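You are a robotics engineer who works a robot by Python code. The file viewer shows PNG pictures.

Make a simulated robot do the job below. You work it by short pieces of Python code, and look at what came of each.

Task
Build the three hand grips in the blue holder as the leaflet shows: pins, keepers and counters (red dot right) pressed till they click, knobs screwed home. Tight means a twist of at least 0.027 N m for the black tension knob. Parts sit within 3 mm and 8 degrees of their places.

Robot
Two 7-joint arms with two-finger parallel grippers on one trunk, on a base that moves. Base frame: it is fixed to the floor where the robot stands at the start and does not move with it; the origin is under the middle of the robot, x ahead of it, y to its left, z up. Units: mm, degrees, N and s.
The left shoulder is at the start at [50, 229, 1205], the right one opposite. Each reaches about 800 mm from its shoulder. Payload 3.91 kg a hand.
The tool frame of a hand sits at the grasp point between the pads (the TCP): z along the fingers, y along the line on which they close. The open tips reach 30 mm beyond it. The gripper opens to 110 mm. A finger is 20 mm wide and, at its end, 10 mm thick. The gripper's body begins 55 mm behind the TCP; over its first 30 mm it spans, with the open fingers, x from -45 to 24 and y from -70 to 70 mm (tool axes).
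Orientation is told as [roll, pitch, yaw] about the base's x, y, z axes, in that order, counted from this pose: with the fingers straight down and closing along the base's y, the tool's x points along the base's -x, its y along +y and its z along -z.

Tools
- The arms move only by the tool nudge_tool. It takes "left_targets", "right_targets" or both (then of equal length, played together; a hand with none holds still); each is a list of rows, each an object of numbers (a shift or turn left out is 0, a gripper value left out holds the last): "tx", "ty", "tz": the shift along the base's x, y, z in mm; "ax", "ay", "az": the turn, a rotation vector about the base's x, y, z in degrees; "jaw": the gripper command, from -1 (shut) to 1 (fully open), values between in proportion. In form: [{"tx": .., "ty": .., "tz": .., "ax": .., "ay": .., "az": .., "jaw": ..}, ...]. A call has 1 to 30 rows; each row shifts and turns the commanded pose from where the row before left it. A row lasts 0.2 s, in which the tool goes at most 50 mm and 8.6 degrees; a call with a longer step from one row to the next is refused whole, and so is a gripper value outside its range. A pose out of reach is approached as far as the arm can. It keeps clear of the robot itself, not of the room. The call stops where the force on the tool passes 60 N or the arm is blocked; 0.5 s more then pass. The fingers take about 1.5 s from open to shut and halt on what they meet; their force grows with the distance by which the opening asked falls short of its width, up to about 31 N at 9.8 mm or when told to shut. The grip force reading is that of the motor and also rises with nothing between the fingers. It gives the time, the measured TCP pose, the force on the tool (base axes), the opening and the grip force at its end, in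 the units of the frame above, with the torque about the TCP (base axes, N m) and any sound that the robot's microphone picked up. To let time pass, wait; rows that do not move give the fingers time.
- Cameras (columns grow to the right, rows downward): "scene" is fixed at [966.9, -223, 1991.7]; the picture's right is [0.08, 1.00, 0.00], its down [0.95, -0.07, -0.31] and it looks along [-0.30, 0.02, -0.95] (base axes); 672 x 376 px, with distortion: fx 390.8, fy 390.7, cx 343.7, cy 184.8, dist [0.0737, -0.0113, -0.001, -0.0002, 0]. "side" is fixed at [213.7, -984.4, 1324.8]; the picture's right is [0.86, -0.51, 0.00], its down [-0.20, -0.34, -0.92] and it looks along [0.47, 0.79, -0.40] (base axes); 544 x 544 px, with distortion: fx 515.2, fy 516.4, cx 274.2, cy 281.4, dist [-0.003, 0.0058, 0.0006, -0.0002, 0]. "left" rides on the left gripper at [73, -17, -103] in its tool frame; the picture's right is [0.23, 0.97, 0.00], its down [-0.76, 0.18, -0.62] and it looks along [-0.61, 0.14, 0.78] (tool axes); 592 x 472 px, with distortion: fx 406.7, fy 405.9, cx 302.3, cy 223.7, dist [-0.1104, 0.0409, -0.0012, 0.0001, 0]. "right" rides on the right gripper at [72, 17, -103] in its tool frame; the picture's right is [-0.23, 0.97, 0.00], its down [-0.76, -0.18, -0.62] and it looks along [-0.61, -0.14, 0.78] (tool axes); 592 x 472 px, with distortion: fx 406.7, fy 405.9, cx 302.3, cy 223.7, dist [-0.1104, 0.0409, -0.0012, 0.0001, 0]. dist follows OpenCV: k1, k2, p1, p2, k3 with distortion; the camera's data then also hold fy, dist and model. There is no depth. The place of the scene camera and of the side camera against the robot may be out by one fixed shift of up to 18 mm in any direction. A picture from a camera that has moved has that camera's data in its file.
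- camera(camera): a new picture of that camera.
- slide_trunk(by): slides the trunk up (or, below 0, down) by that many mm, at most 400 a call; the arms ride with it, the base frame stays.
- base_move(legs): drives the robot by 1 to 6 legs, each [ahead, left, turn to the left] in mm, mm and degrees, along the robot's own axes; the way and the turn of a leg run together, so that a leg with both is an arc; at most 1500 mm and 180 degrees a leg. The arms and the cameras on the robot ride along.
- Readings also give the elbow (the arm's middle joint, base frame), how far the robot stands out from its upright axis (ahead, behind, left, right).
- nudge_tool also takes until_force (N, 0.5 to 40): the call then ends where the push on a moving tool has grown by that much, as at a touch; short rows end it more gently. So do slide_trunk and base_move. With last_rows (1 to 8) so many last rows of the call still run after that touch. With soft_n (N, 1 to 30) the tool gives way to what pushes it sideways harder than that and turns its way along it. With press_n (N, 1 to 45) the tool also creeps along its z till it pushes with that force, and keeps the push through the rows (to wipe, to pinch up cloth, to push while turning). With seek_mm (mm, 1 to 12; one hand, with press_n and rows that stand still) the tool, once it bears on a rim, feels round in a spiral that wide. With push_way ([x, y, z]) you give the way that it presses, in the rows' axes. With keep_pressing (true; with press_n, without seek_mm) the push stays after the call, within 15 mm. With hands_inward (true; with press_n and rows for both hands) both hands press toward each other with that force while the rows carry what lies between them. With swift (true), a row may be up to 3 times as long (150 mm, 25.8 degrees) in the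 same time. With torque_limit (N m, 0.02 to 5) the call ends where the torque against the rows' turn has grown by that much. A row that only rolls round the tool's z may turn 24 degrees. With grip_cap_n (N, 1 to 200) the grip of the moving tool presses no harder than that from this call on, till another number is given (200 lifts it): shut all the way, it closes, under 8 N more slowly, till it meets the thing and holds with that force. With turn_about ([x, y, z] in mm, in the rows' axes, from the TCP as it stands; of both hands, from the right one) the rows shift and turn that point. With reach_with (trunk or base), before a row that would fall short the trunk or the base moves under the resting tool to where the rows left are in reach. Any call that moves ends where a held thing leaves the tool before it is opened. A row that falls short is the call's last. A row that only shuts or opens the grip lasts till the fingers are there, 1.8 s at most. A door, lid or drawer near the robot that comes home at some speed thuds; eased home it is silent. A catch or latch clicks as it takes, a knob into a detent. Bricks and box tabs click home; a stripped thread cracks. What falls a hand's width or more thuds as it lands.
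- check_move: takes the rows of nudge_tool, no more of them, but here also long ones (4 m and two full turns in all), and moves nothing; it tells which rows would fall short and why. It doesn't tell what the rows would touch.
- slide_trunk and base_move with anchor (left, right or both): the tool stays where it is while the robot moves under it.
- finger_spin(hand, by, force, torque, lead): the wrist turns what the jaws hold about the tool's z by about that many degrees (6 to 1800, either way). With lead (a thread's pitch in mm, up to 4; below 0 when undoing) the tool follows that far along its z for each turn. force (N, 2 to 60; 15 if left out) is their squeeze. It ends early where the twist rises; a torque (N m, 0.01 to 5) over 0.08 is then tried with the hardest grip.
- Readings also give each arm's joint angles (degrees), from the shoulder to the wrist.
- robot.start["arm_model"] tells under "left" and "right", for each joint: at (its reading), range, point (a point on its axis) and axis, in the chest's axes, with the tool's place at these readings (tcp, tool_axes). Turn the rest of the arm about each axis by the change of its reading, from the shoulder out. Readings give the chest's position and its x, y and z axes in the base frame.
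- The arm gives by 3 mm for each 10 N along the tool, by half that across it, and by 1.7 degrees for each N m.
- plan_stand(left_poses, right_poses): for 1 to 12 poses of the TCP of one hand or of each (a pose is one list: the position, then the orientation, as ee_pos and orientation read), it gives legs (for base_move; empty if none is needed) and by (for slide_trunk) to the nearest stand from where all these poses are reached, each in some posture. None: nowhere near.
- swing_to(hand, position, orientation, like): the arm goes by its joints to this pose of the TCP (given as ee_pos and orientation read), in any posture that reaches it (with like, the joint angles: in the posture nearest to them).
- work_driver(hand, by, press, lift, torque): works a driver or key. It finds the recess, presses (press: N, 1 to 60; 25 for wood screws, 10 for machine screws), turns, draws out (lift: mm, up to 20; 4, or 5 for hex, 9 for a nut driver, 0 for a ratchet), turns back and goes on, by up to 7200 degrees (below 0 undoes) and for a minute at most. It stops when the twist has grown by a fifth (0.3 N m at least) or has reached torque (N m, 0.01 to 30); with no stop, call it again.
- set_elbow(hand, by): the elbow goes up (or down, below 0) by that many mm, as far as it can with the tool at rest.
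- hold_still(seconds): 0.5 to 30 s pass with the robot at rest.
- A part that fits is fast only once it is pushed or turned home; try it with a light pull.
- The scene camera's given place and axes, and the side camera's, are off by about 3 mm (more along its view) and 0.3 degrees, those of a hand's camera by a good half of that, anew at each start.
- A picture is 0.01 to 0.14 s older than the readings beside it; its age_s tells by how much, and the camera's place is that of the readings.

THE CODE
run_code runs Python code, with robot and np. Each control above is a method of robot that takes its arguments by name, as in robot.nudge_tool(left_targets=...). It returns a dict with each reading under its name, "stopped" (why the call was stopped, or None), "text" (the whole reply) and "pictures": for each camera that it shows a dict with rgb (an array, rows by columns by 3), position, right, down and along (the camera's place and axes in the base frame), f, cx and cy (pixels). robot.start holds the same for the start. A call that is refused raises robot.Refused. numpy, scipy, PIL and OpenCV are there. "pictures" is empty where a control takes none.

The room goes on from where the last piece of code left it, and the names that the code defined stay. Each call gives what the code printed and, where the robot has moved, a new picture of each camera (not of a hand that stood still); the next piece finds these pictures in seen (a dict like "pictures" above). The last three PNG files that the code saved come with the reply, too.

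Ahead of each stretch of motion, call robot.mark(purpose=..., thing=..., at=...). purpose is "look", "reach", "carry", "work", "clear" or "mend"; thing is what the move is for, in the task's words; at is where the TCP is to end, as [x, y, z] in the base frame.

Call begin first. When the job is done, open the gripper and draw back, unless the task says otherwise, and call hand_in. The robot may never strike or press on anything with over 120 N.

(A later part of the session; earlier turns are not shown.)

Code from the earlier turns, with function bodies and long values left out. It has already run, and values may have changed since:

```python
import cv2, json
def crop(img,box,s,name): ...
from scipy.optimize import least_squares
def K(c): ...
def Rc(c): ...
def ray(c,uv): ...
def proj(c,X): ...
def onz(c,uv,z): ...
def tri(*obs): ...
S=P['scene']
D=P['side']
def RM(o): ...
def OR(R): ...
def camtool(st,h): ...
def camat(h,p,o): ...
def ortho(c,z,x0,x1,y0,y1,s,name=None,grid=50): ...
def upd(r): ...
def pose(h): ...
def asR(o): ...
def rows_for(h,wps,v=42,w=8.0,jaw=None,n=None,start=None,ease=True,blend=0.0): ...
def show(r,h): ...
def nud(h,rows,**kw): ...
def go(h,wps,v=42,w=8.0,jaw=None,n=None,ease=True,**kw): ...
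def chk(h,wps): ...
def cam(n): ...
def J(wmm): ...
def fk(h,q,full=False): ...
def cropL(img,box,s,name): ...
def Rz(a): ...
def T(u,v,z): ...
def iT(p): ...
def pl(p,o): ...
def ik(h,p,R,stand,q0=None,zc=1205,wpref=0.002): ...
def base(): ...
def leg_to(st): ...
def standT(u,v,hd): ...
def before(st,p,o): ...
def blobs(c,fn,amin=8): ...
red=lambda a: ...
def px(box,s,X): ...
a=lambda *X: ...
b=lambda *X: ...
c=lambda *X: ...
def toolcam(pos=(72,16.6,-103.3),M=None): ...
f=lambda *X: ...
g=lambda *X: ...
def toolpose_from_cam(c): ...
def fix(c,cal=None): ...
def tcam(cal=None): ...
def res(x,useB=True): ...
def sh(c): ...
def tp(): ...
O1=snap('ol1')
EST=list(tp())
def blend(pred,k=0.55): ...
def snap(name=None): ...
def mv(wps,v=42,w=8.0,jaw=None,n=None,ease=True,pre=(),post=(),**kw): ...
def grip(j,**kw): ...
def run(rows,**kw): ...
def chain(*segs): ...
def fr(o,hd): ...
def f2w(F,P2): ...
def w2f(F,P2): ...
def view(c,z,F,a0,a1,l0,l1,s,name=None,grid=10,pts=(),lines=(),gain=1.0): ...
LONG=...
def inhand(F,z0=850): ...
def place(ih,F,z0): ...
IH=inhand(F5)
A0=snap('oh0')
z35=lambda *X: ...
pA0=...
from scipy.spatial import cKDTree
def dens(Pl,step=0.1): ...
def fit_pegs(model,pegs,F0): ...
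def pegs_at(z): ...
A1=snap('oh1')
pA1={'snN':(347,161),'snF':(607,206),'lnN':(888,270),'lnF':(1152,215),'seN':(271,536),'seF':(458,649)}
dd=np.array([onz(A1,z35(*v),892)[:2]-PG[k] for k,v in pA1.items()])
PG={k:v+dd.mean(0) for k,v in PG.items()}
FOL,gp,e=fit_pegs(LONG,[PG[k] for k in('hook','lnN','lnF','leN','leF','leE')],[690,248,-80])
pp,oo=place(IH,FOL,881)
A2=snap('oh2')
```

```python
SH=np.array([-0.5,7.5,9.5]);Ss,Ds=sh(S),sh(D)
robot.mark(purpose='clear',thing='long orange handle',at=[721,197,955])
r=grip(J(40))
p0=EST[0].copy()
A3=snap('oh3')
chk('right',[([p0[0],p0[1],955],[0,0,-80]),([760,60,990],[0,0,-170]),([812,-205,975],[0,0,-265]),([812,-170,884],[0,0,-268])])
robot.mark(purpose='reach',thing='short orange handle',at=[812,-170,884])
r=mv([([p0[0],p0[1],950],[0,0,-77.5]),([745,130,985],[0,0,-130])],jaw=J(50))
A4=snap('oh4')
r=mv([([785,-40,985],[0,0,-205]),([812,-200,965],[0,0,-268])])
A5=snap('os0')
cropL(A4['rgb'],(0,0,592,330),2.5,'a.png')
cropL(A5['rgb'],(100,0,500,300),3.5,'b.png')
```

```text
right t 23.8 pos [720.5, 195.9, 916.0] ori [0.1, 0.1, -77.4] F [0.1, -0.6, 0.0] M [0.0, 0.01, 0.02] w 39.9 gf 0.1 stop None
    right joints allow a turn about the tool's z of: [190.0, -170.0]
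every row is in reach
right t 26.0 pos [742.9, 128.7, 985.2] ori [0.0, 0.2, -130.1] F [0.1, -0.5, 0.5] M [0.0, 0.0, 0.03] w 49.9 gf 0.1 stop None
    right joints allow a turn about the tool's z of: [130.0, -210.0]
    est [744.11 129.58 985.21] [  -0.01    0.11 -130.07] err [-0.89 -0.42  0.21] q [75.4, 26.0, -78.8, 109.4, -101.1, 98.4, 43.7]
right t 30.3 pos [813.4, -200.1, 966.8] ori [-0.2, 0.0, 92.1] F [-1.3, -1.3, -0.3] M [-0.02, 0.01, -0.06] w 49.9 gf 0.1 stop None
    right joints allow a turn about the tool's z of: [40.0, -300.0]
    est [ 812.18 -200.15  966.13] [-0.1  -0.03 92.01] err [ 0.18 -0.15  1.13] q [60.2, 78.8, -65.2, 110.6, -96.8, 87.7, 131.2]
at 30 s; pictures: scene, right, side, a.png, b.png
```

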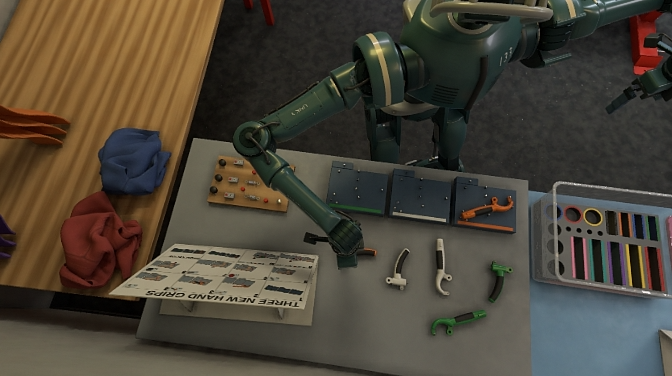

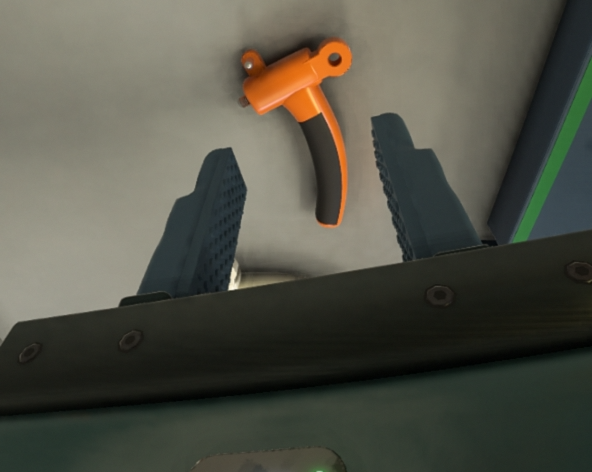

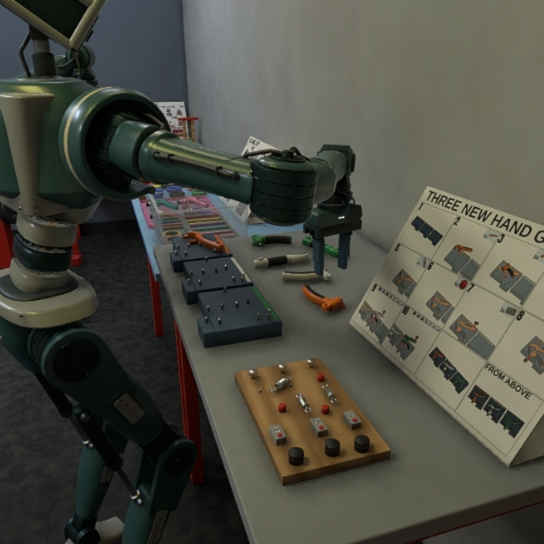

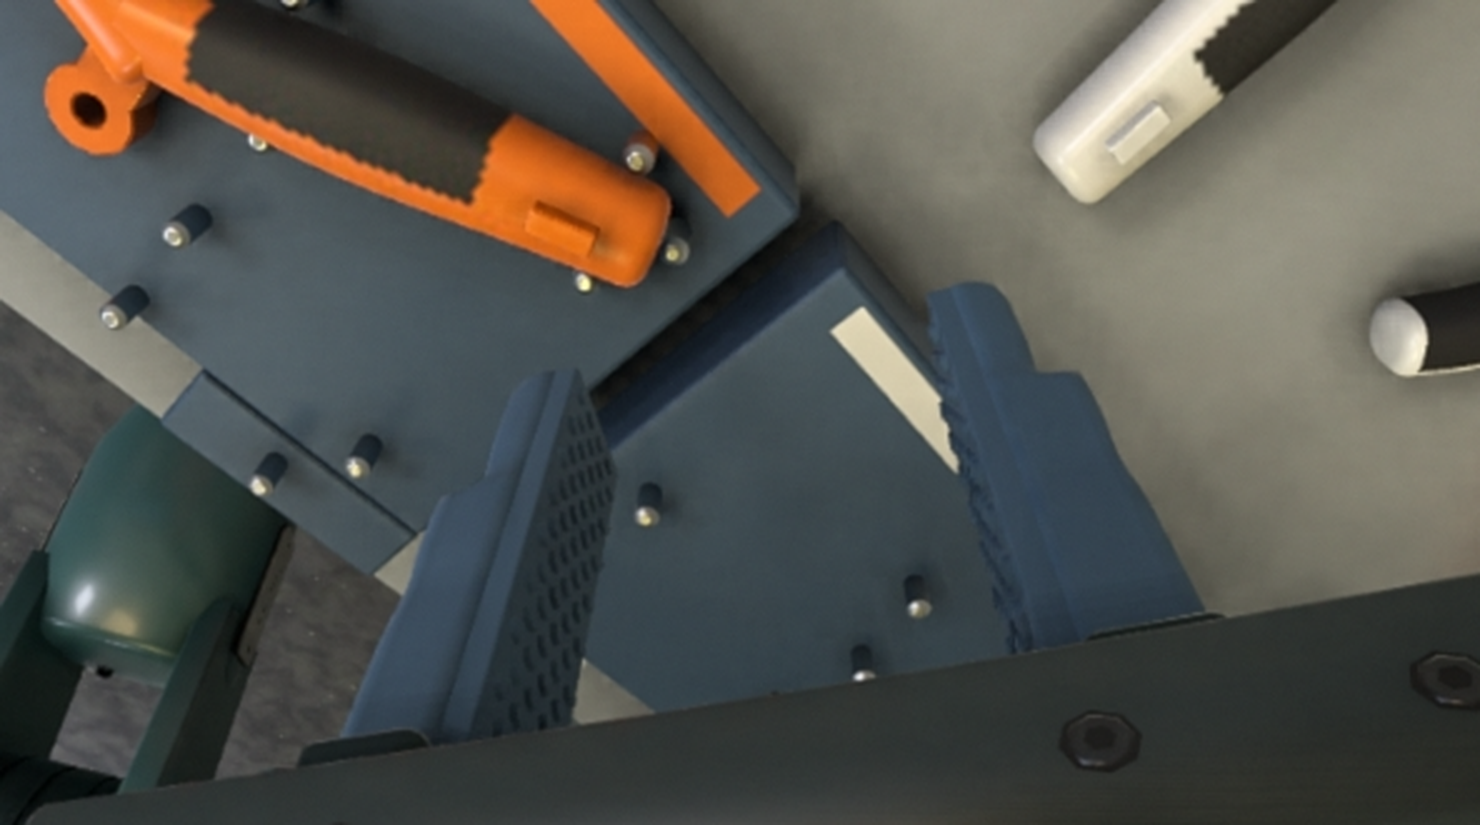

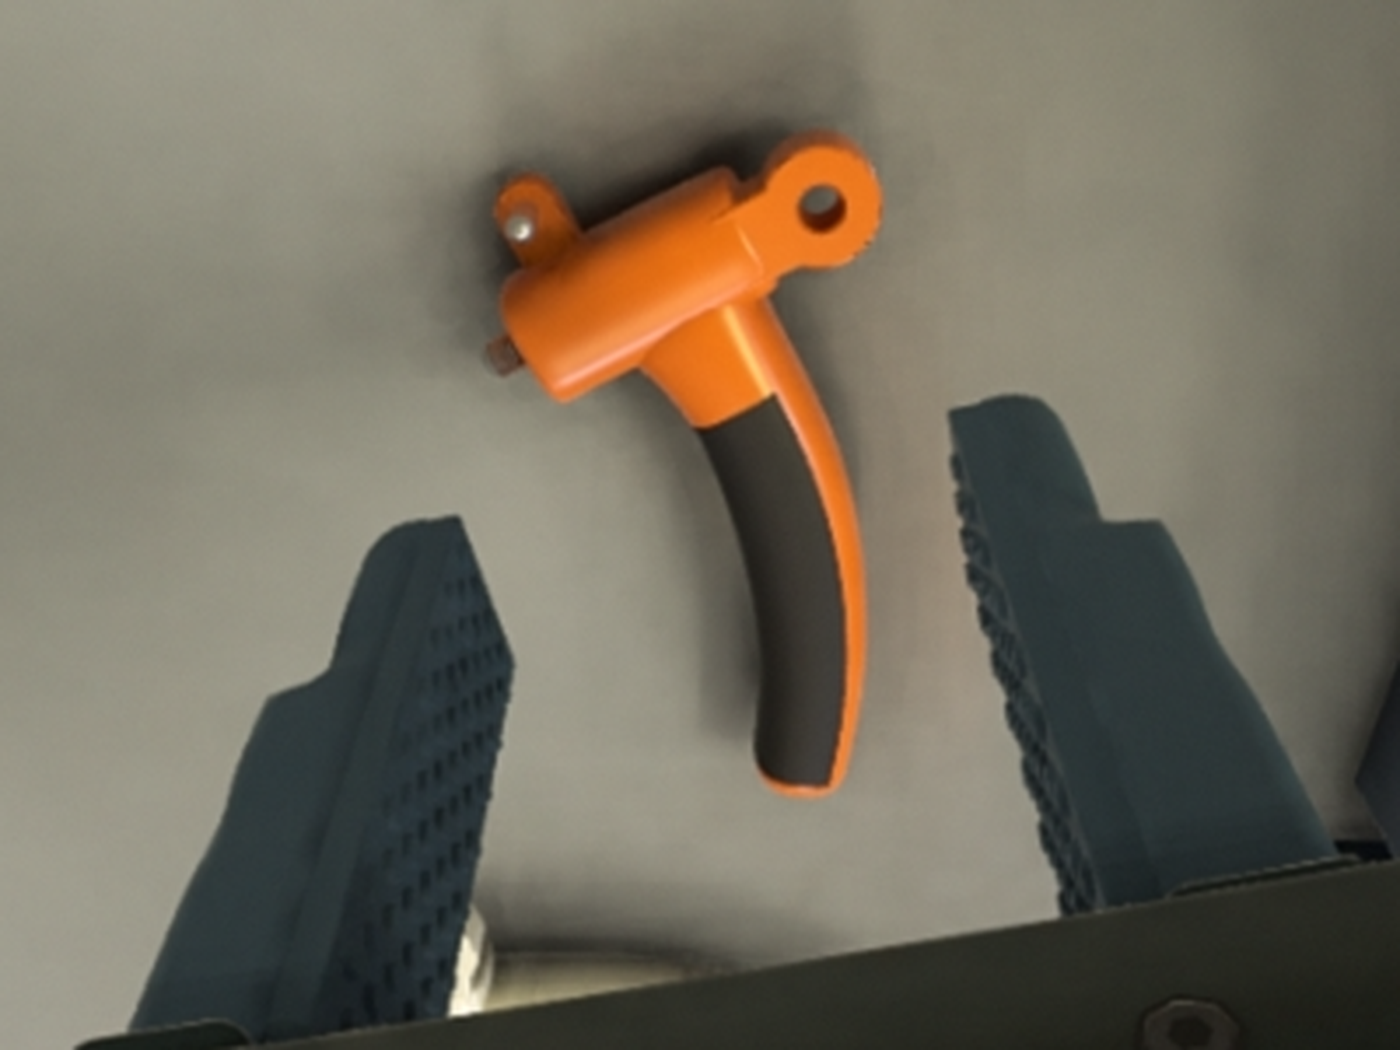

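```python
z25=lambda *X:px((0,0),2.5,X)
cropL(O1['rgb'],(0,165,130,265),10,'a.png')
cropL(A5['rgb'],(230,30,360,130),10,'b.png')
print('Lhole',*tri((A4,z25(88,110)),(A3,z35(678,26))))
for k,v in {'snF':(176,234),'snN':(113,316),'seN':(261,484),'seF':(357,466),'leF':(638,158),'leE':(675,251),'leN':(584,283)}.items():
    print(k,onz(A4,z25(*v),892)[:2],PG[k], tri((A4,z25(*v)),(A0,z35(*pA0[k])))[0] if k in pA0 else '')
FS=fr((795,-215),92)
view(A5,861,FS,-20,110,-65,15,9,'c.png');
```

```text
Lhole [688.49 248.37 890.7 ] [array([-0.1, -0.8]), array([-1. ,  0.7])]
snF [674.69 225.6 ] [674.14 226.06] [674.23 225.71 891.62]
snN [648.46 231.39] [648.12 232.12] [647.82 231.6  891.3 ]
seN [625.58 189.06] [625.2 190. ] [624.57 189.14 890.99]
seF [644.34 172.13] [643.8 173. ] [643.36 172.11 891.02]
leF [741.98 157.21] [741.03 159.23] 
leE [730.86 141.18] [730.01 143.59] 
leN [714.24 152.31] [714.97 153.57] [714.25 152.26 890.97]
at 30 s; pictures: a.png, b.png, c.png
```

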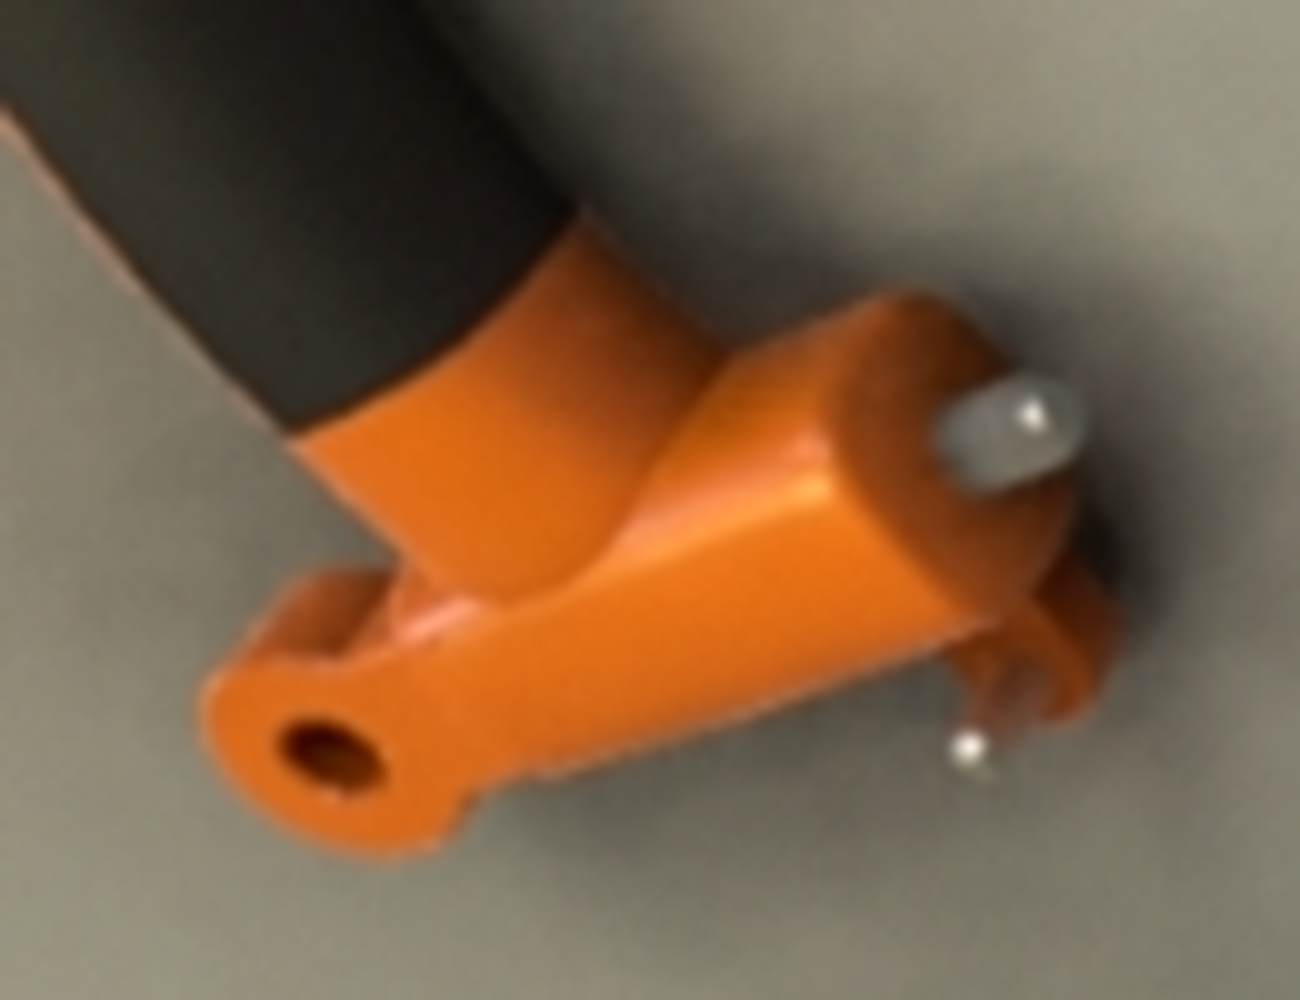

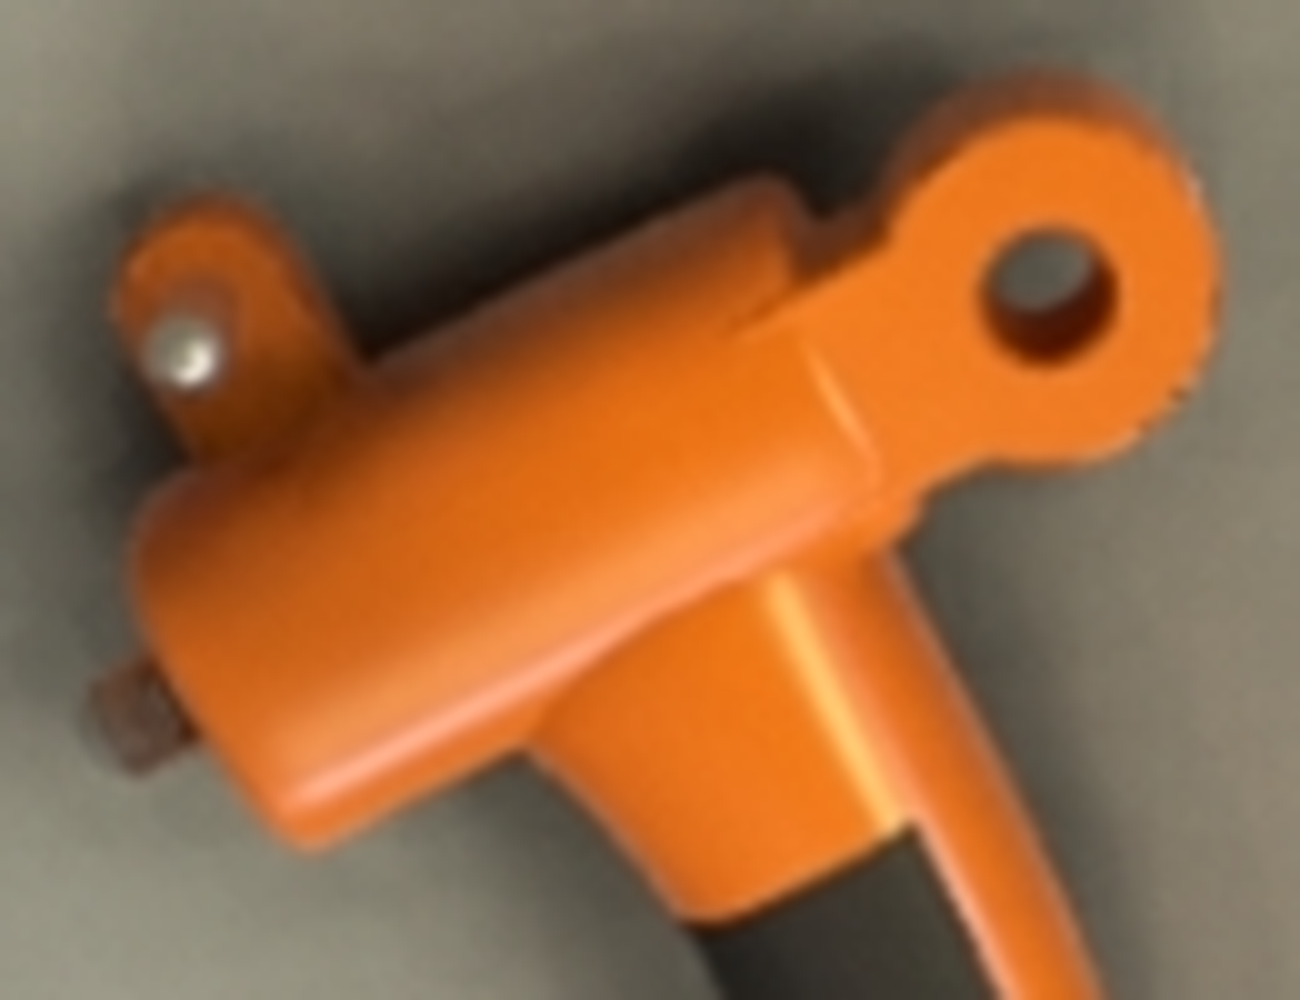

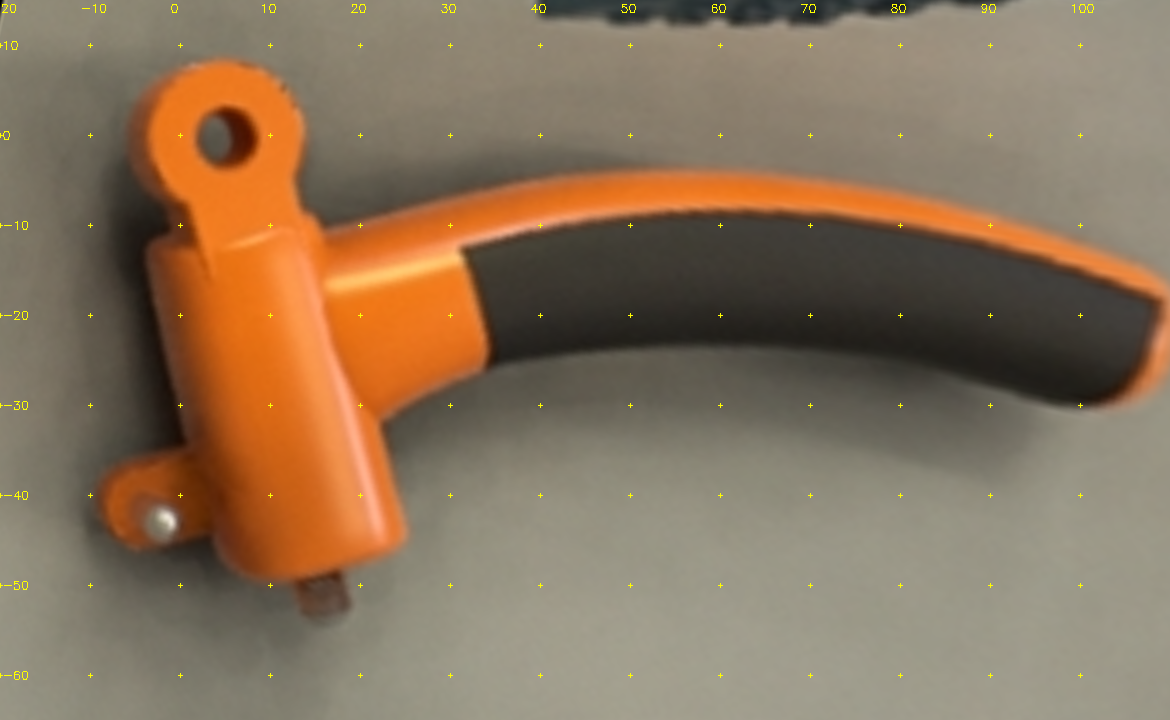

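```python
o=lambda *X:px((0,165),10,X);s_=lambda *X:px((230,30),10,X)
hole=tri((O1,o(331,755)),(A5,s_(1049,294)));post=tri((O1,o(968,750)),(A5,s_(184,357)));stud=tri((O1,o(1042,420)),(A5,s_(112,733)))
print(hole,post,stud,sep='\n')
h=onz(A5,s_(1049,294),hole[0][2]);print(h)
# frame: origin at hole, first axis square to the barrel
FS=fr(h,92+13.5)
print('post',w2f(FS,onz(A5,s_(184,357),post[0][2])),'stud',w2f(FS,onz(A5,s_(112,733),stud[0][2])))
view(A5,861.5,FS,-25,110,-65,15,10,'a.png',grid=5);
```

```text
(array([ 795.72, -212.77,  868.54]), [array([-1.3, -0.4]), array([-1.3, -0.9])])
(array([ 837.52, -217.26,  866.64]), [array([-0.8, -0.4]), array([-1. , -0.6])])
(array([ 848.04, -197.06,  860.13]), [array([-1.2, -0.6]), array([-1.3, -0.7])])
[ 795.16 -212.22  868.54]
post [-15.72 -39.18] stud [  1.13 -54.62]
at 30 s; pictures: a.png
```

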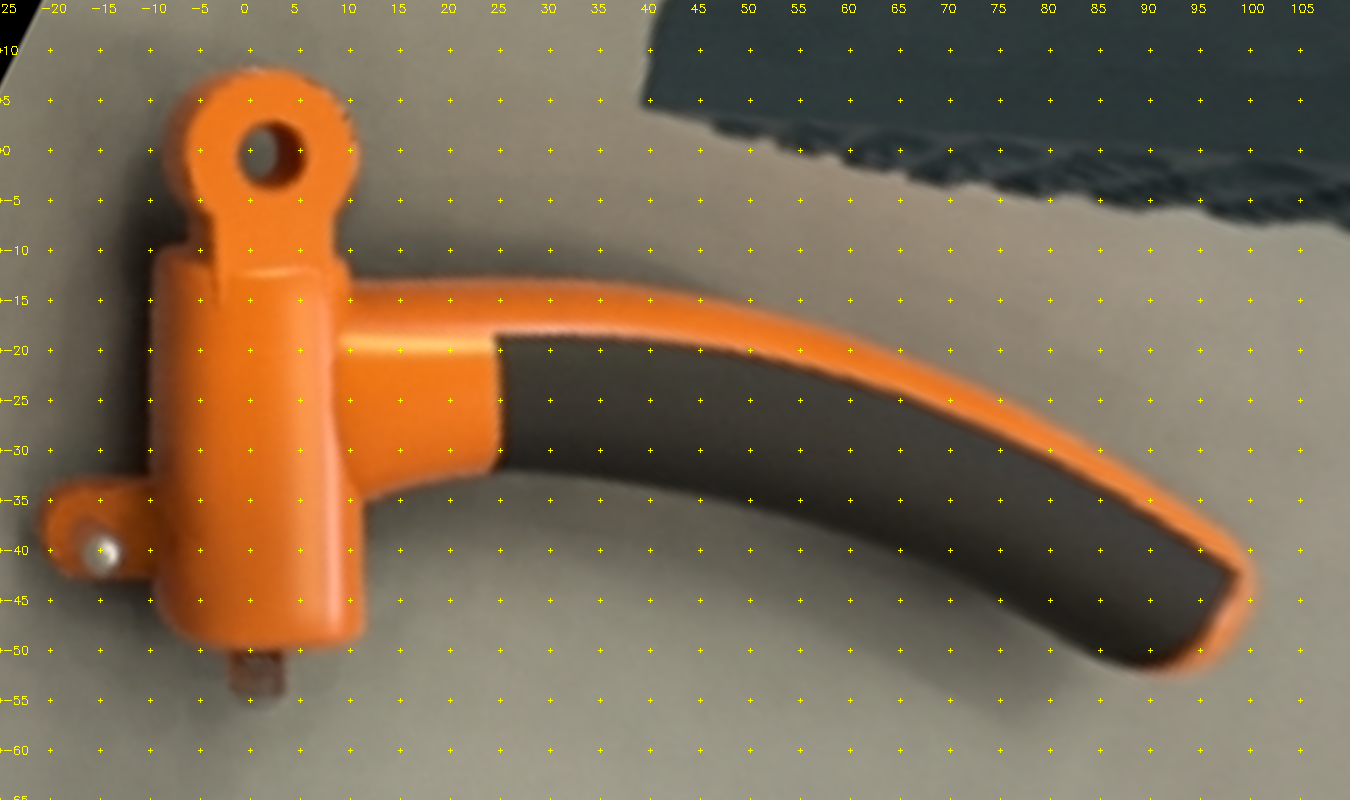

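```python
SHORT0=np.array([(10,-13.3),(20,-12.9),(30,-12.8),(40,-13.5),(50,-15.7),(60,-19),(70,-23.3),(80,-28.8),(90,-34.6),(93,-37),(84,-50.3),(75,-45.8),(65,-41),(55,-37.3),(45,-34.5),(35,-32.7),(25,-32),(20,-32.6),(11,-35),(11,-48.7),(3.8,-49),(3.8,-54.8),(-1.8,-54.8),(-1.8,-49),(-9.2,-48.7),(-9.7,-43),(-19,-42.5),(-21,-38),(-19,-33.5),(-9.7,-33),(-10,-10),(10,-10),(10,-13.3)])
SHORT=w2f(fr((0,0),1.2),SHORT0);FS=fr(h,106.7)
GS=np.array([43.5,-25.0]);GSY=-11.2
q=f2w(FS,GS);yaw=FS[2]+GSY;print(q,yaw)
robot.mark(purpose='reach',thing='short orange handle',at=[float(q[0]),float(q[1]),884])
r=mv([([q[0],q[1],915],[0,0,yaw]),([q[0],q[1],883.5],[0,0,yaw])],v=28)
A6=snap('os1')
view(A6,861,FS,-25,110,-65,15,8,'a.png',lines=[SHORT]);
```

```text
[ 806.61 -163.37] 95.5
right t 31.6 pos [805.9, -164.0, 882.7] ori [-0.1, 0.1, 95.5] F [0.0, 0.5, 0.7] M [0.0, -0.02, 0.0] w 49.9 gf 0.1 stop None
    right joints allow a turn about the tool's z of: [40.0, -300.0]
    est [ 806.19 -163.85  883.29] [-0.07  0.   95.49] err [-0.42 -0.48 -0.21] q [54.5, 71.7, -72.6, 108.7, -105.6, 78.0, 133.9]
at 32 s; pictures: scene, right, side, a.png
```

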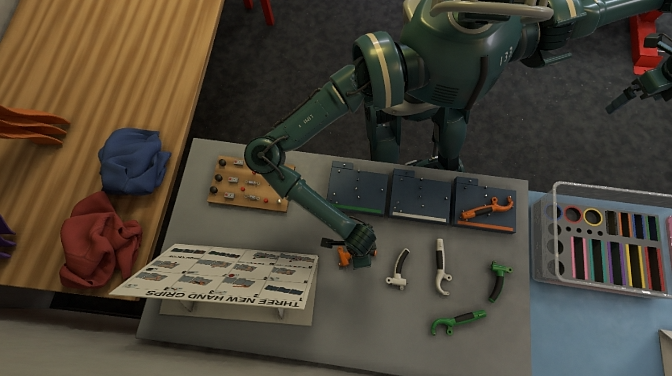

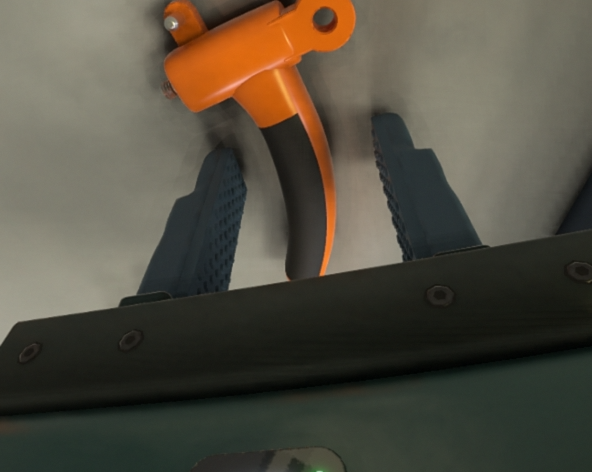

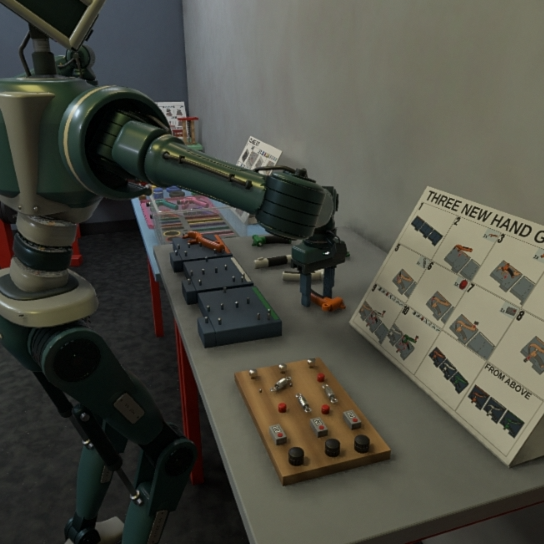

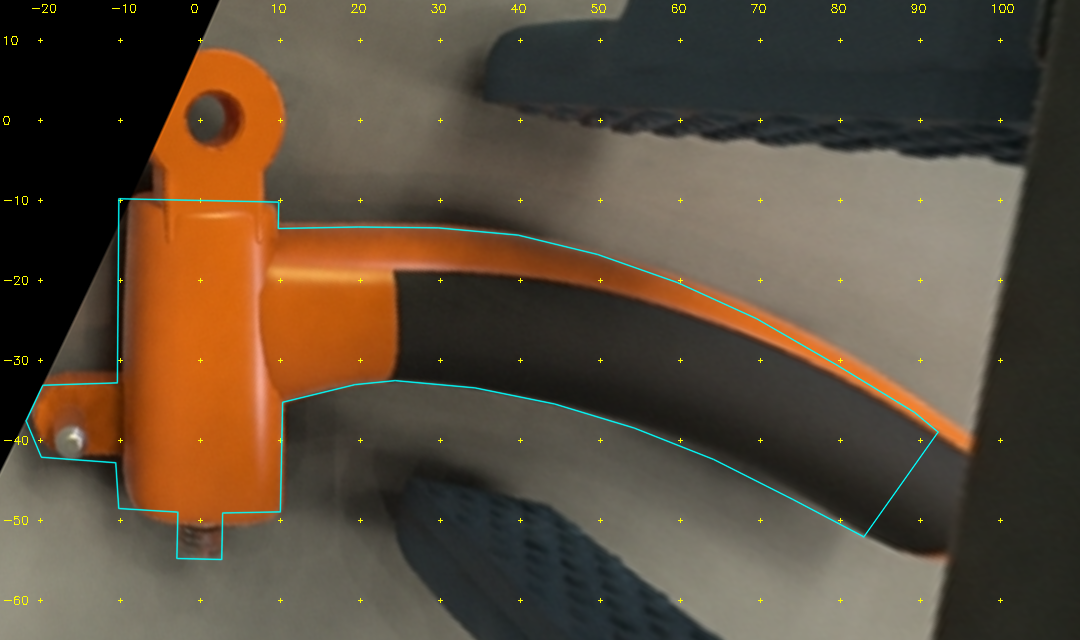

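```python
r=grip(-1)
A7=snap('os2')
def circ(c,z,guess,r0,dark_inside=True,search=1.5,fn=None,arc=(0,360),dbg=False):
    """sub-pixel circle fit on plane z about guess; returns centre, radius"""
    cen=np.array(guess[:2],float);rr=r0
    img=c['rgb'].astype(np.float32);val=img.mean(2) if fn is None else fn(img)
    for it in range(3):
        angs=np.radians(np.arange(arc[0],arc[1],6));rad=np.arange(rr-search,rr+search,0.05)
        X=cen[0]+np.cos(angs)[:,None]*rad;Y=cen[1]+np.sin(angs)[:,None]*rad
        uv=proj(c,np.c_[X.ravel(),Y.ravel(),np.full(X.size,z)]).reshape(X.shape+(2,)).astype(np.float32)
        v=cv2.remap(val.astype(np.float32),uv[...,0],uv[...,1],cv2.INTER_CUBIC)
        v=cv2.GaussianBlur(v,(0,0),sigmaX=3,sigmaY=0.01);gd=np.gradient(v,axis=1)*(1 if dark_inside else -1)
        i=gd.argmax(1);ok=(uv[np.arange(len(i)),i,1]>1.5)&(gd.max(1)>0.3*np.median(gd.max(1)))
        pts=np.c_[X[np.arange(len(i)),i],Y[np.arange(len(i)),i]][ok]
        s=least_squares(lambda x:np.linalg.norm(pts-x[:2],axis=1)-x[2],np.r_[cen,rr],loss='soft_l1',f_scale=0.1)
        cen,rr=s.x[:2],s.x[2];search=max(search*0.7,0.8)
    return cen,rr,float(np.median(np.abs(s.fun)))
Rch=lambda im:im[...,0]
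print(circ(A5,868.5,FS,3.2,fn=Rch),circ(A6,868.5,FS,3.2,fn=Rch),circ(A7,868.5,FS,3.2,fn=Rch))
view(A7,861,FS,-25,110,-65,15,8,'a.png',lines=[SHORT]);
```

```text
right t 32.6 pos [806.0, -164.0, 882.8] ori [-0.1, 0.1, 95.5] F [-1.0, 0.1, -0.6] M [0.03, 0.02, 0.01] w 19.2 gf 30.9 stop None
    right joints allow a turn about the tool's z of: [40.0, -300.0]
(array([ 795.2 , -212.11]), np.float64(3.272368667329478), 0.06370798699227431) (array([ 794.56, -212.2 ]), np.float64(3.32221335876501), 0.05501083616594493) (array([ 793.84, -212.76]), np.float64(3.298221613177121), 0.07220815379682533)
at 33 s; pictures: scene, right, side, a.png
```

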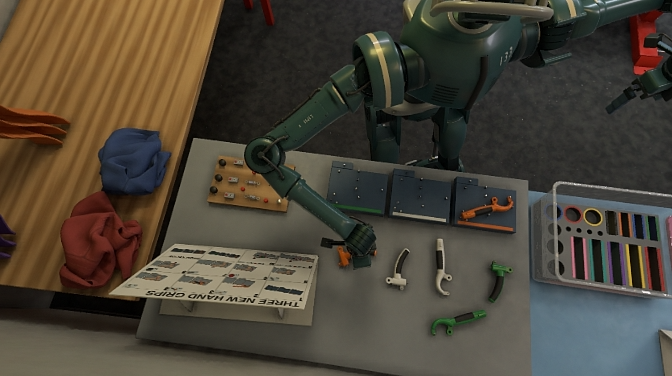

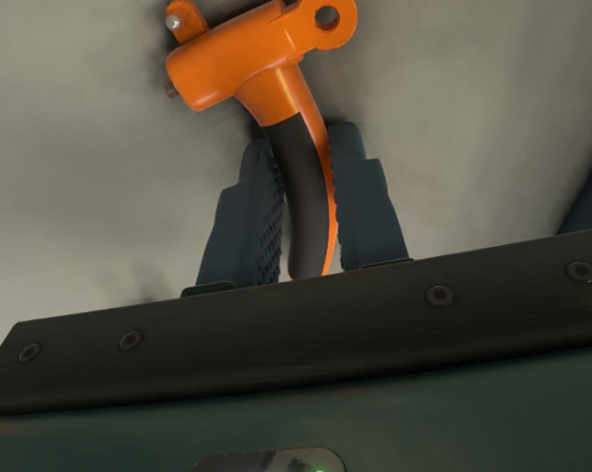

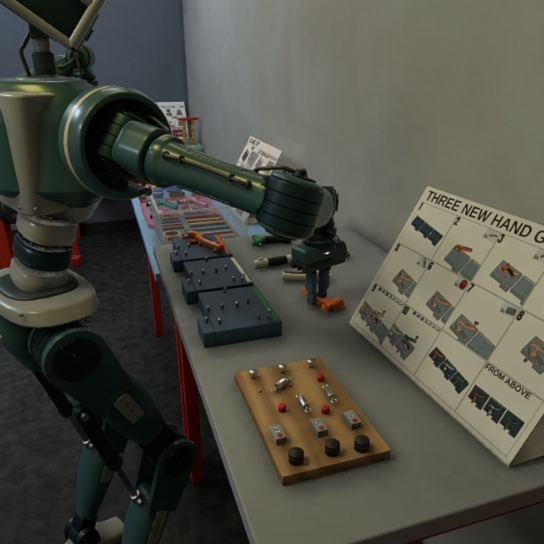

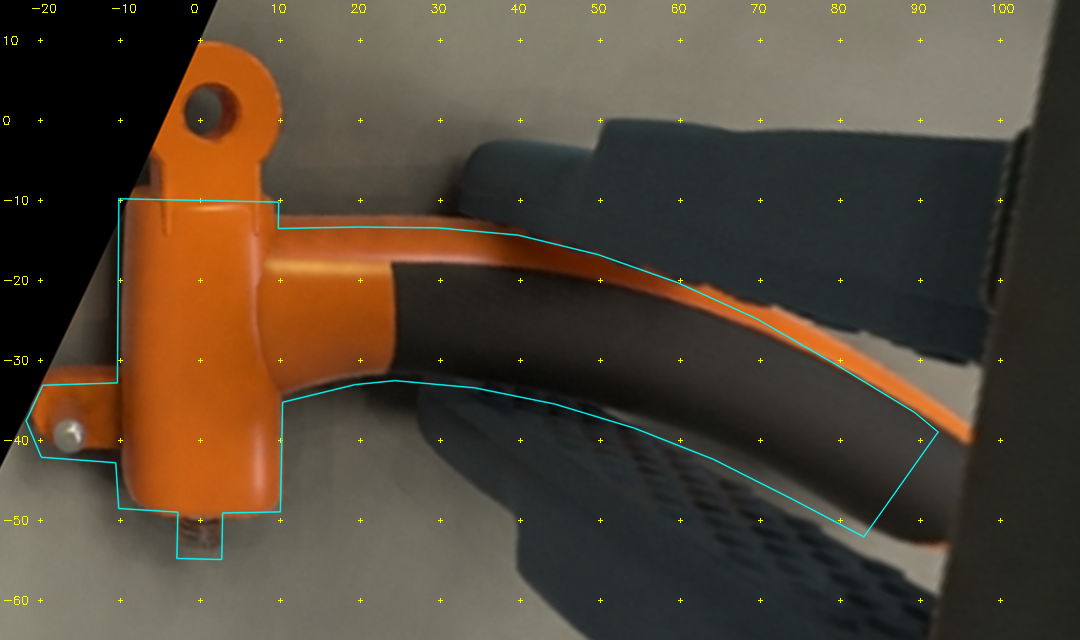

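```python
FS7=fr((793.84,-212.76),106.9);IHS=inhand(FS7);print(IHS)
print(circ(A3,890.3,(688.8,248.4),3.25,fn=Rch),circ(A2,890.3,(688.8,248.4),3.25,fn=Rch),circ(A4,890.3,(688.8,248.4),3.25,fn=Rch))
pA2={'snN':(272,246),'snF':(565,297),'lnN':(880,369),'lnF':(1181,315),'seN':(201,643),'seF':(409,765),'leN':(1025,886)}
P3={k:onz(A3,z35(*v),891.5)[:2] for k,v in pA2.items()};print(P3)
HL=circ(A3,890.3,(688.8,248.4),3.25,fn=Rch)[0]
tr=cKDTree(dens(SHORT))
for hd in(-101,-102.1,-103,-104): print(hd,tr.query(w2f(fr(HL,hd),[P3[k] for k in('snF','snN','seF','seN')]))[0])
FSO=fr(HL,-102.3)
pp,oo=place(IHS,FSO,881);print(pp,oo)
robot.mark(purpose='carry',thing='short orange handle',at=[float(pp[0]),float(pp[1]),914])
p0=EST[0].copy()
r=mv([([p0[0],p0[1],925],[0,0,97]),([770,-50,965],[0,0,160]),([690,140,965],[0,0,230]),([pp[0],pp[1],942],oo)])
A8=snap('oh5')
cropL(A8['rgb'],(100,0,500,300),3.5,'a.png')
```

```text
{'off': array([ 43.05, -25.83]), 'dyaw': np.float64(-11.423283897482023), 'dz': np.float64(33.25886522623796), 'tilt': array([-0.12,  0.01])}
(array([688.83, 248.35]), np.float64(3.0889243790272634), 0.0037972961843808495) (array([688.86, 248.39]), np.float64(3.1082904587974967), 0.007472628201401044) (array([687.9 , 248.35]), np.float64(3.3085923644420503), 0.09341446383654395)
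{'snN': array([649.06, 231.99]), 'snF': array([675.05, 226.32]), 'lnN': array([703.18, 218.76]), 'lnF': array([730.85, 223.61]), 'seN': array([626.26, 189.88]), 'seF': array([644.94, 172.92]), 'leN': array([715.07, 153.82])}
-101 [4.04 3.32 3.1  4.71]
-102.1 [4.51 2.93 4.73 3.08]
-103 [4.89 2.49 6.07 1.75]
-104 [5.32 2.   7.54 0.27]
[654.42 211.8  914.26] [0, 0, np.float64(-113.72328389748202)]
right t 37.2 pos [654.1, 213.9, 942.7] ori [0.2, 0.3, -113.6] F [-0.7, 0.1, -0.9] M [-0.04, -0.01, -0.03] w 19.1 gf 30.9 stop None
    right joints allow a turn about the tool's z of: [130.0, -210.0]
    est [654.36 212.94 942.59] [   0.12    0.1  -113.68] err [-0.06  1.15  0.59] q [71.9, 8.2, -86.8, 107.2, -107.4, 95.8, 43.7]
at 37 s; pictures: scene, right, side, a.png
```

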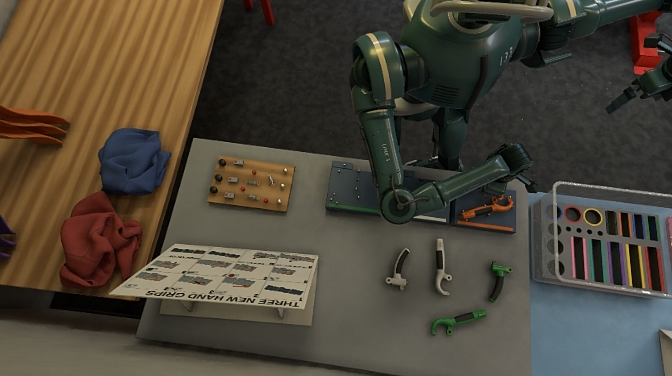

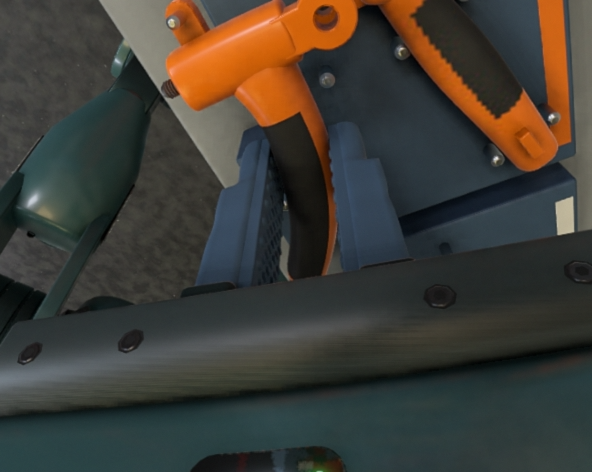

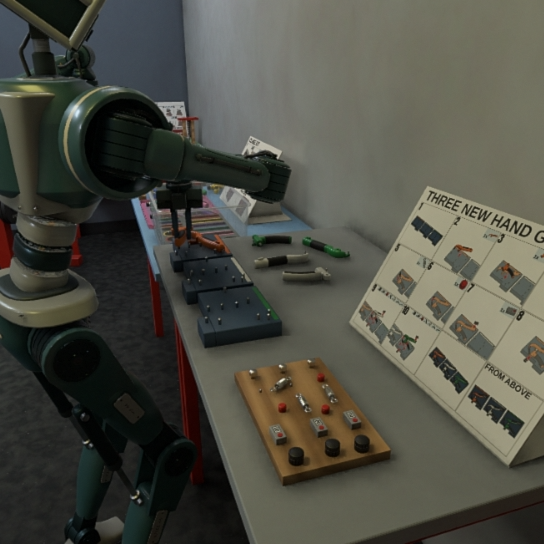

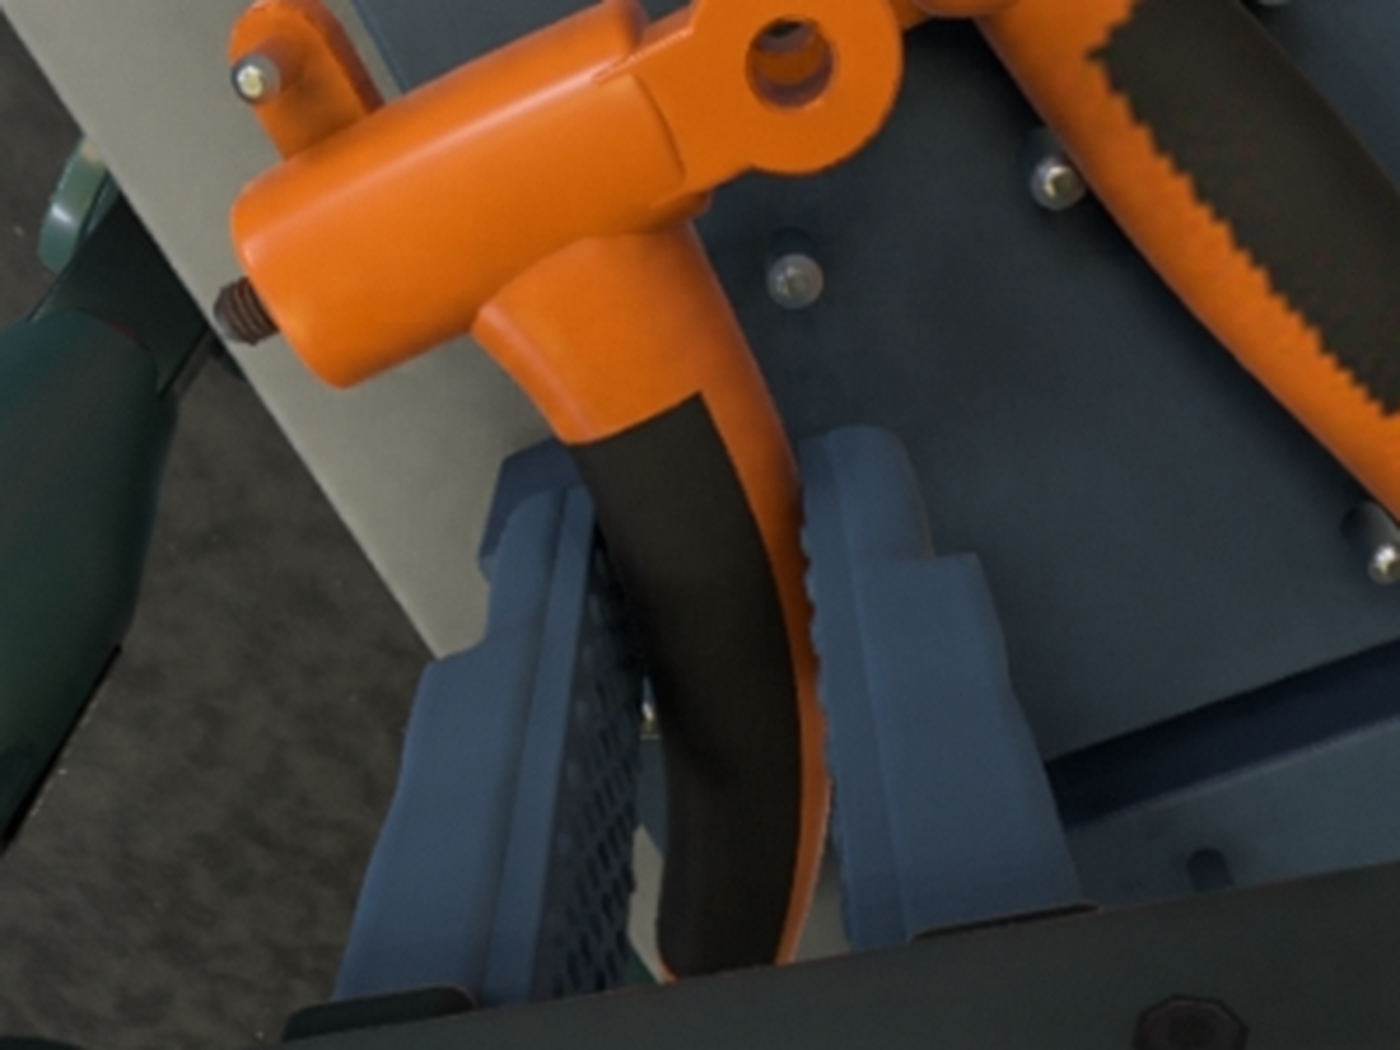

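```python
y35=lambda *X:px((100,0),3.5,X)
dd=np.array([onz(A8,y35(*v),891.5)[:2]-P3[k] for k,v in {'snF':(795,281),'lnN':(1057,183),'leN':(1388,562)}.items()]);print(dd)
zt=EST[0][2]-IHS['dz']+18.5
hh=circ(A8,zt,onz(A8,y35(790,62),zt),3.25,fn=Rch);print(hh,f2w(fr(EST[0],OR(EST[1])[2]-IHS['dyaw']),-IHS['off']))
FSO=fr(HL+dd[:2].mean(0),-101.7)
pp,oo=place(IHS,FSO,881);print(pp,oo)
r=run(chain(([([pp[0],pp[1],930],oo)],dict(n=1)),([([pp[0],pp[1],912],oo)],dict(n=6,ease=False))),until_force=4)
A9=snap('oh6')
cropL(A9['rgb'],(150,0,420,150),5,'a.png')
```

```text
[[-1.48 -1.83]
 [-1.42 -1.95]
 [-1.48 -2.19]]
(array([688.44, 249.85]), np.float64(3.299208558933721), 0.05088578365660412) [688.75 249.52]
[653.36 209.55 914.26] [0, 0, np.float64(-113.12328389748203)]
right t 39.1 pos [653.7, 209.7, 918.5] ori [-0.1, -0.1, -113.6] F [-1.1, 2.5, -1.9] M [0.12, 0.0, -0.12] w 19.1 gf 30.8 stop stopped in row 6 (right hand): the force on the tool changed by as much as was asked; the commanded pose now lies on the row's line, as far along as the tool got
    right joints allow a turn about the tool's z of: [140.0, -210.0] | stopped in row 6 (right hand): the force on the tool changed by as much as was asked; the commanded pose now lies on the row's line, as far along as the tool got
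    est [653.51 210.06 918.85] [  -0.16   -0.15 -113.61] err [0.16 0.52 6.85] q [69.9, 9.1, -88.8, 106.6, -109.5, 93.6, 42.7]
at 39 s; pictures: scene, right, side, a.png
```

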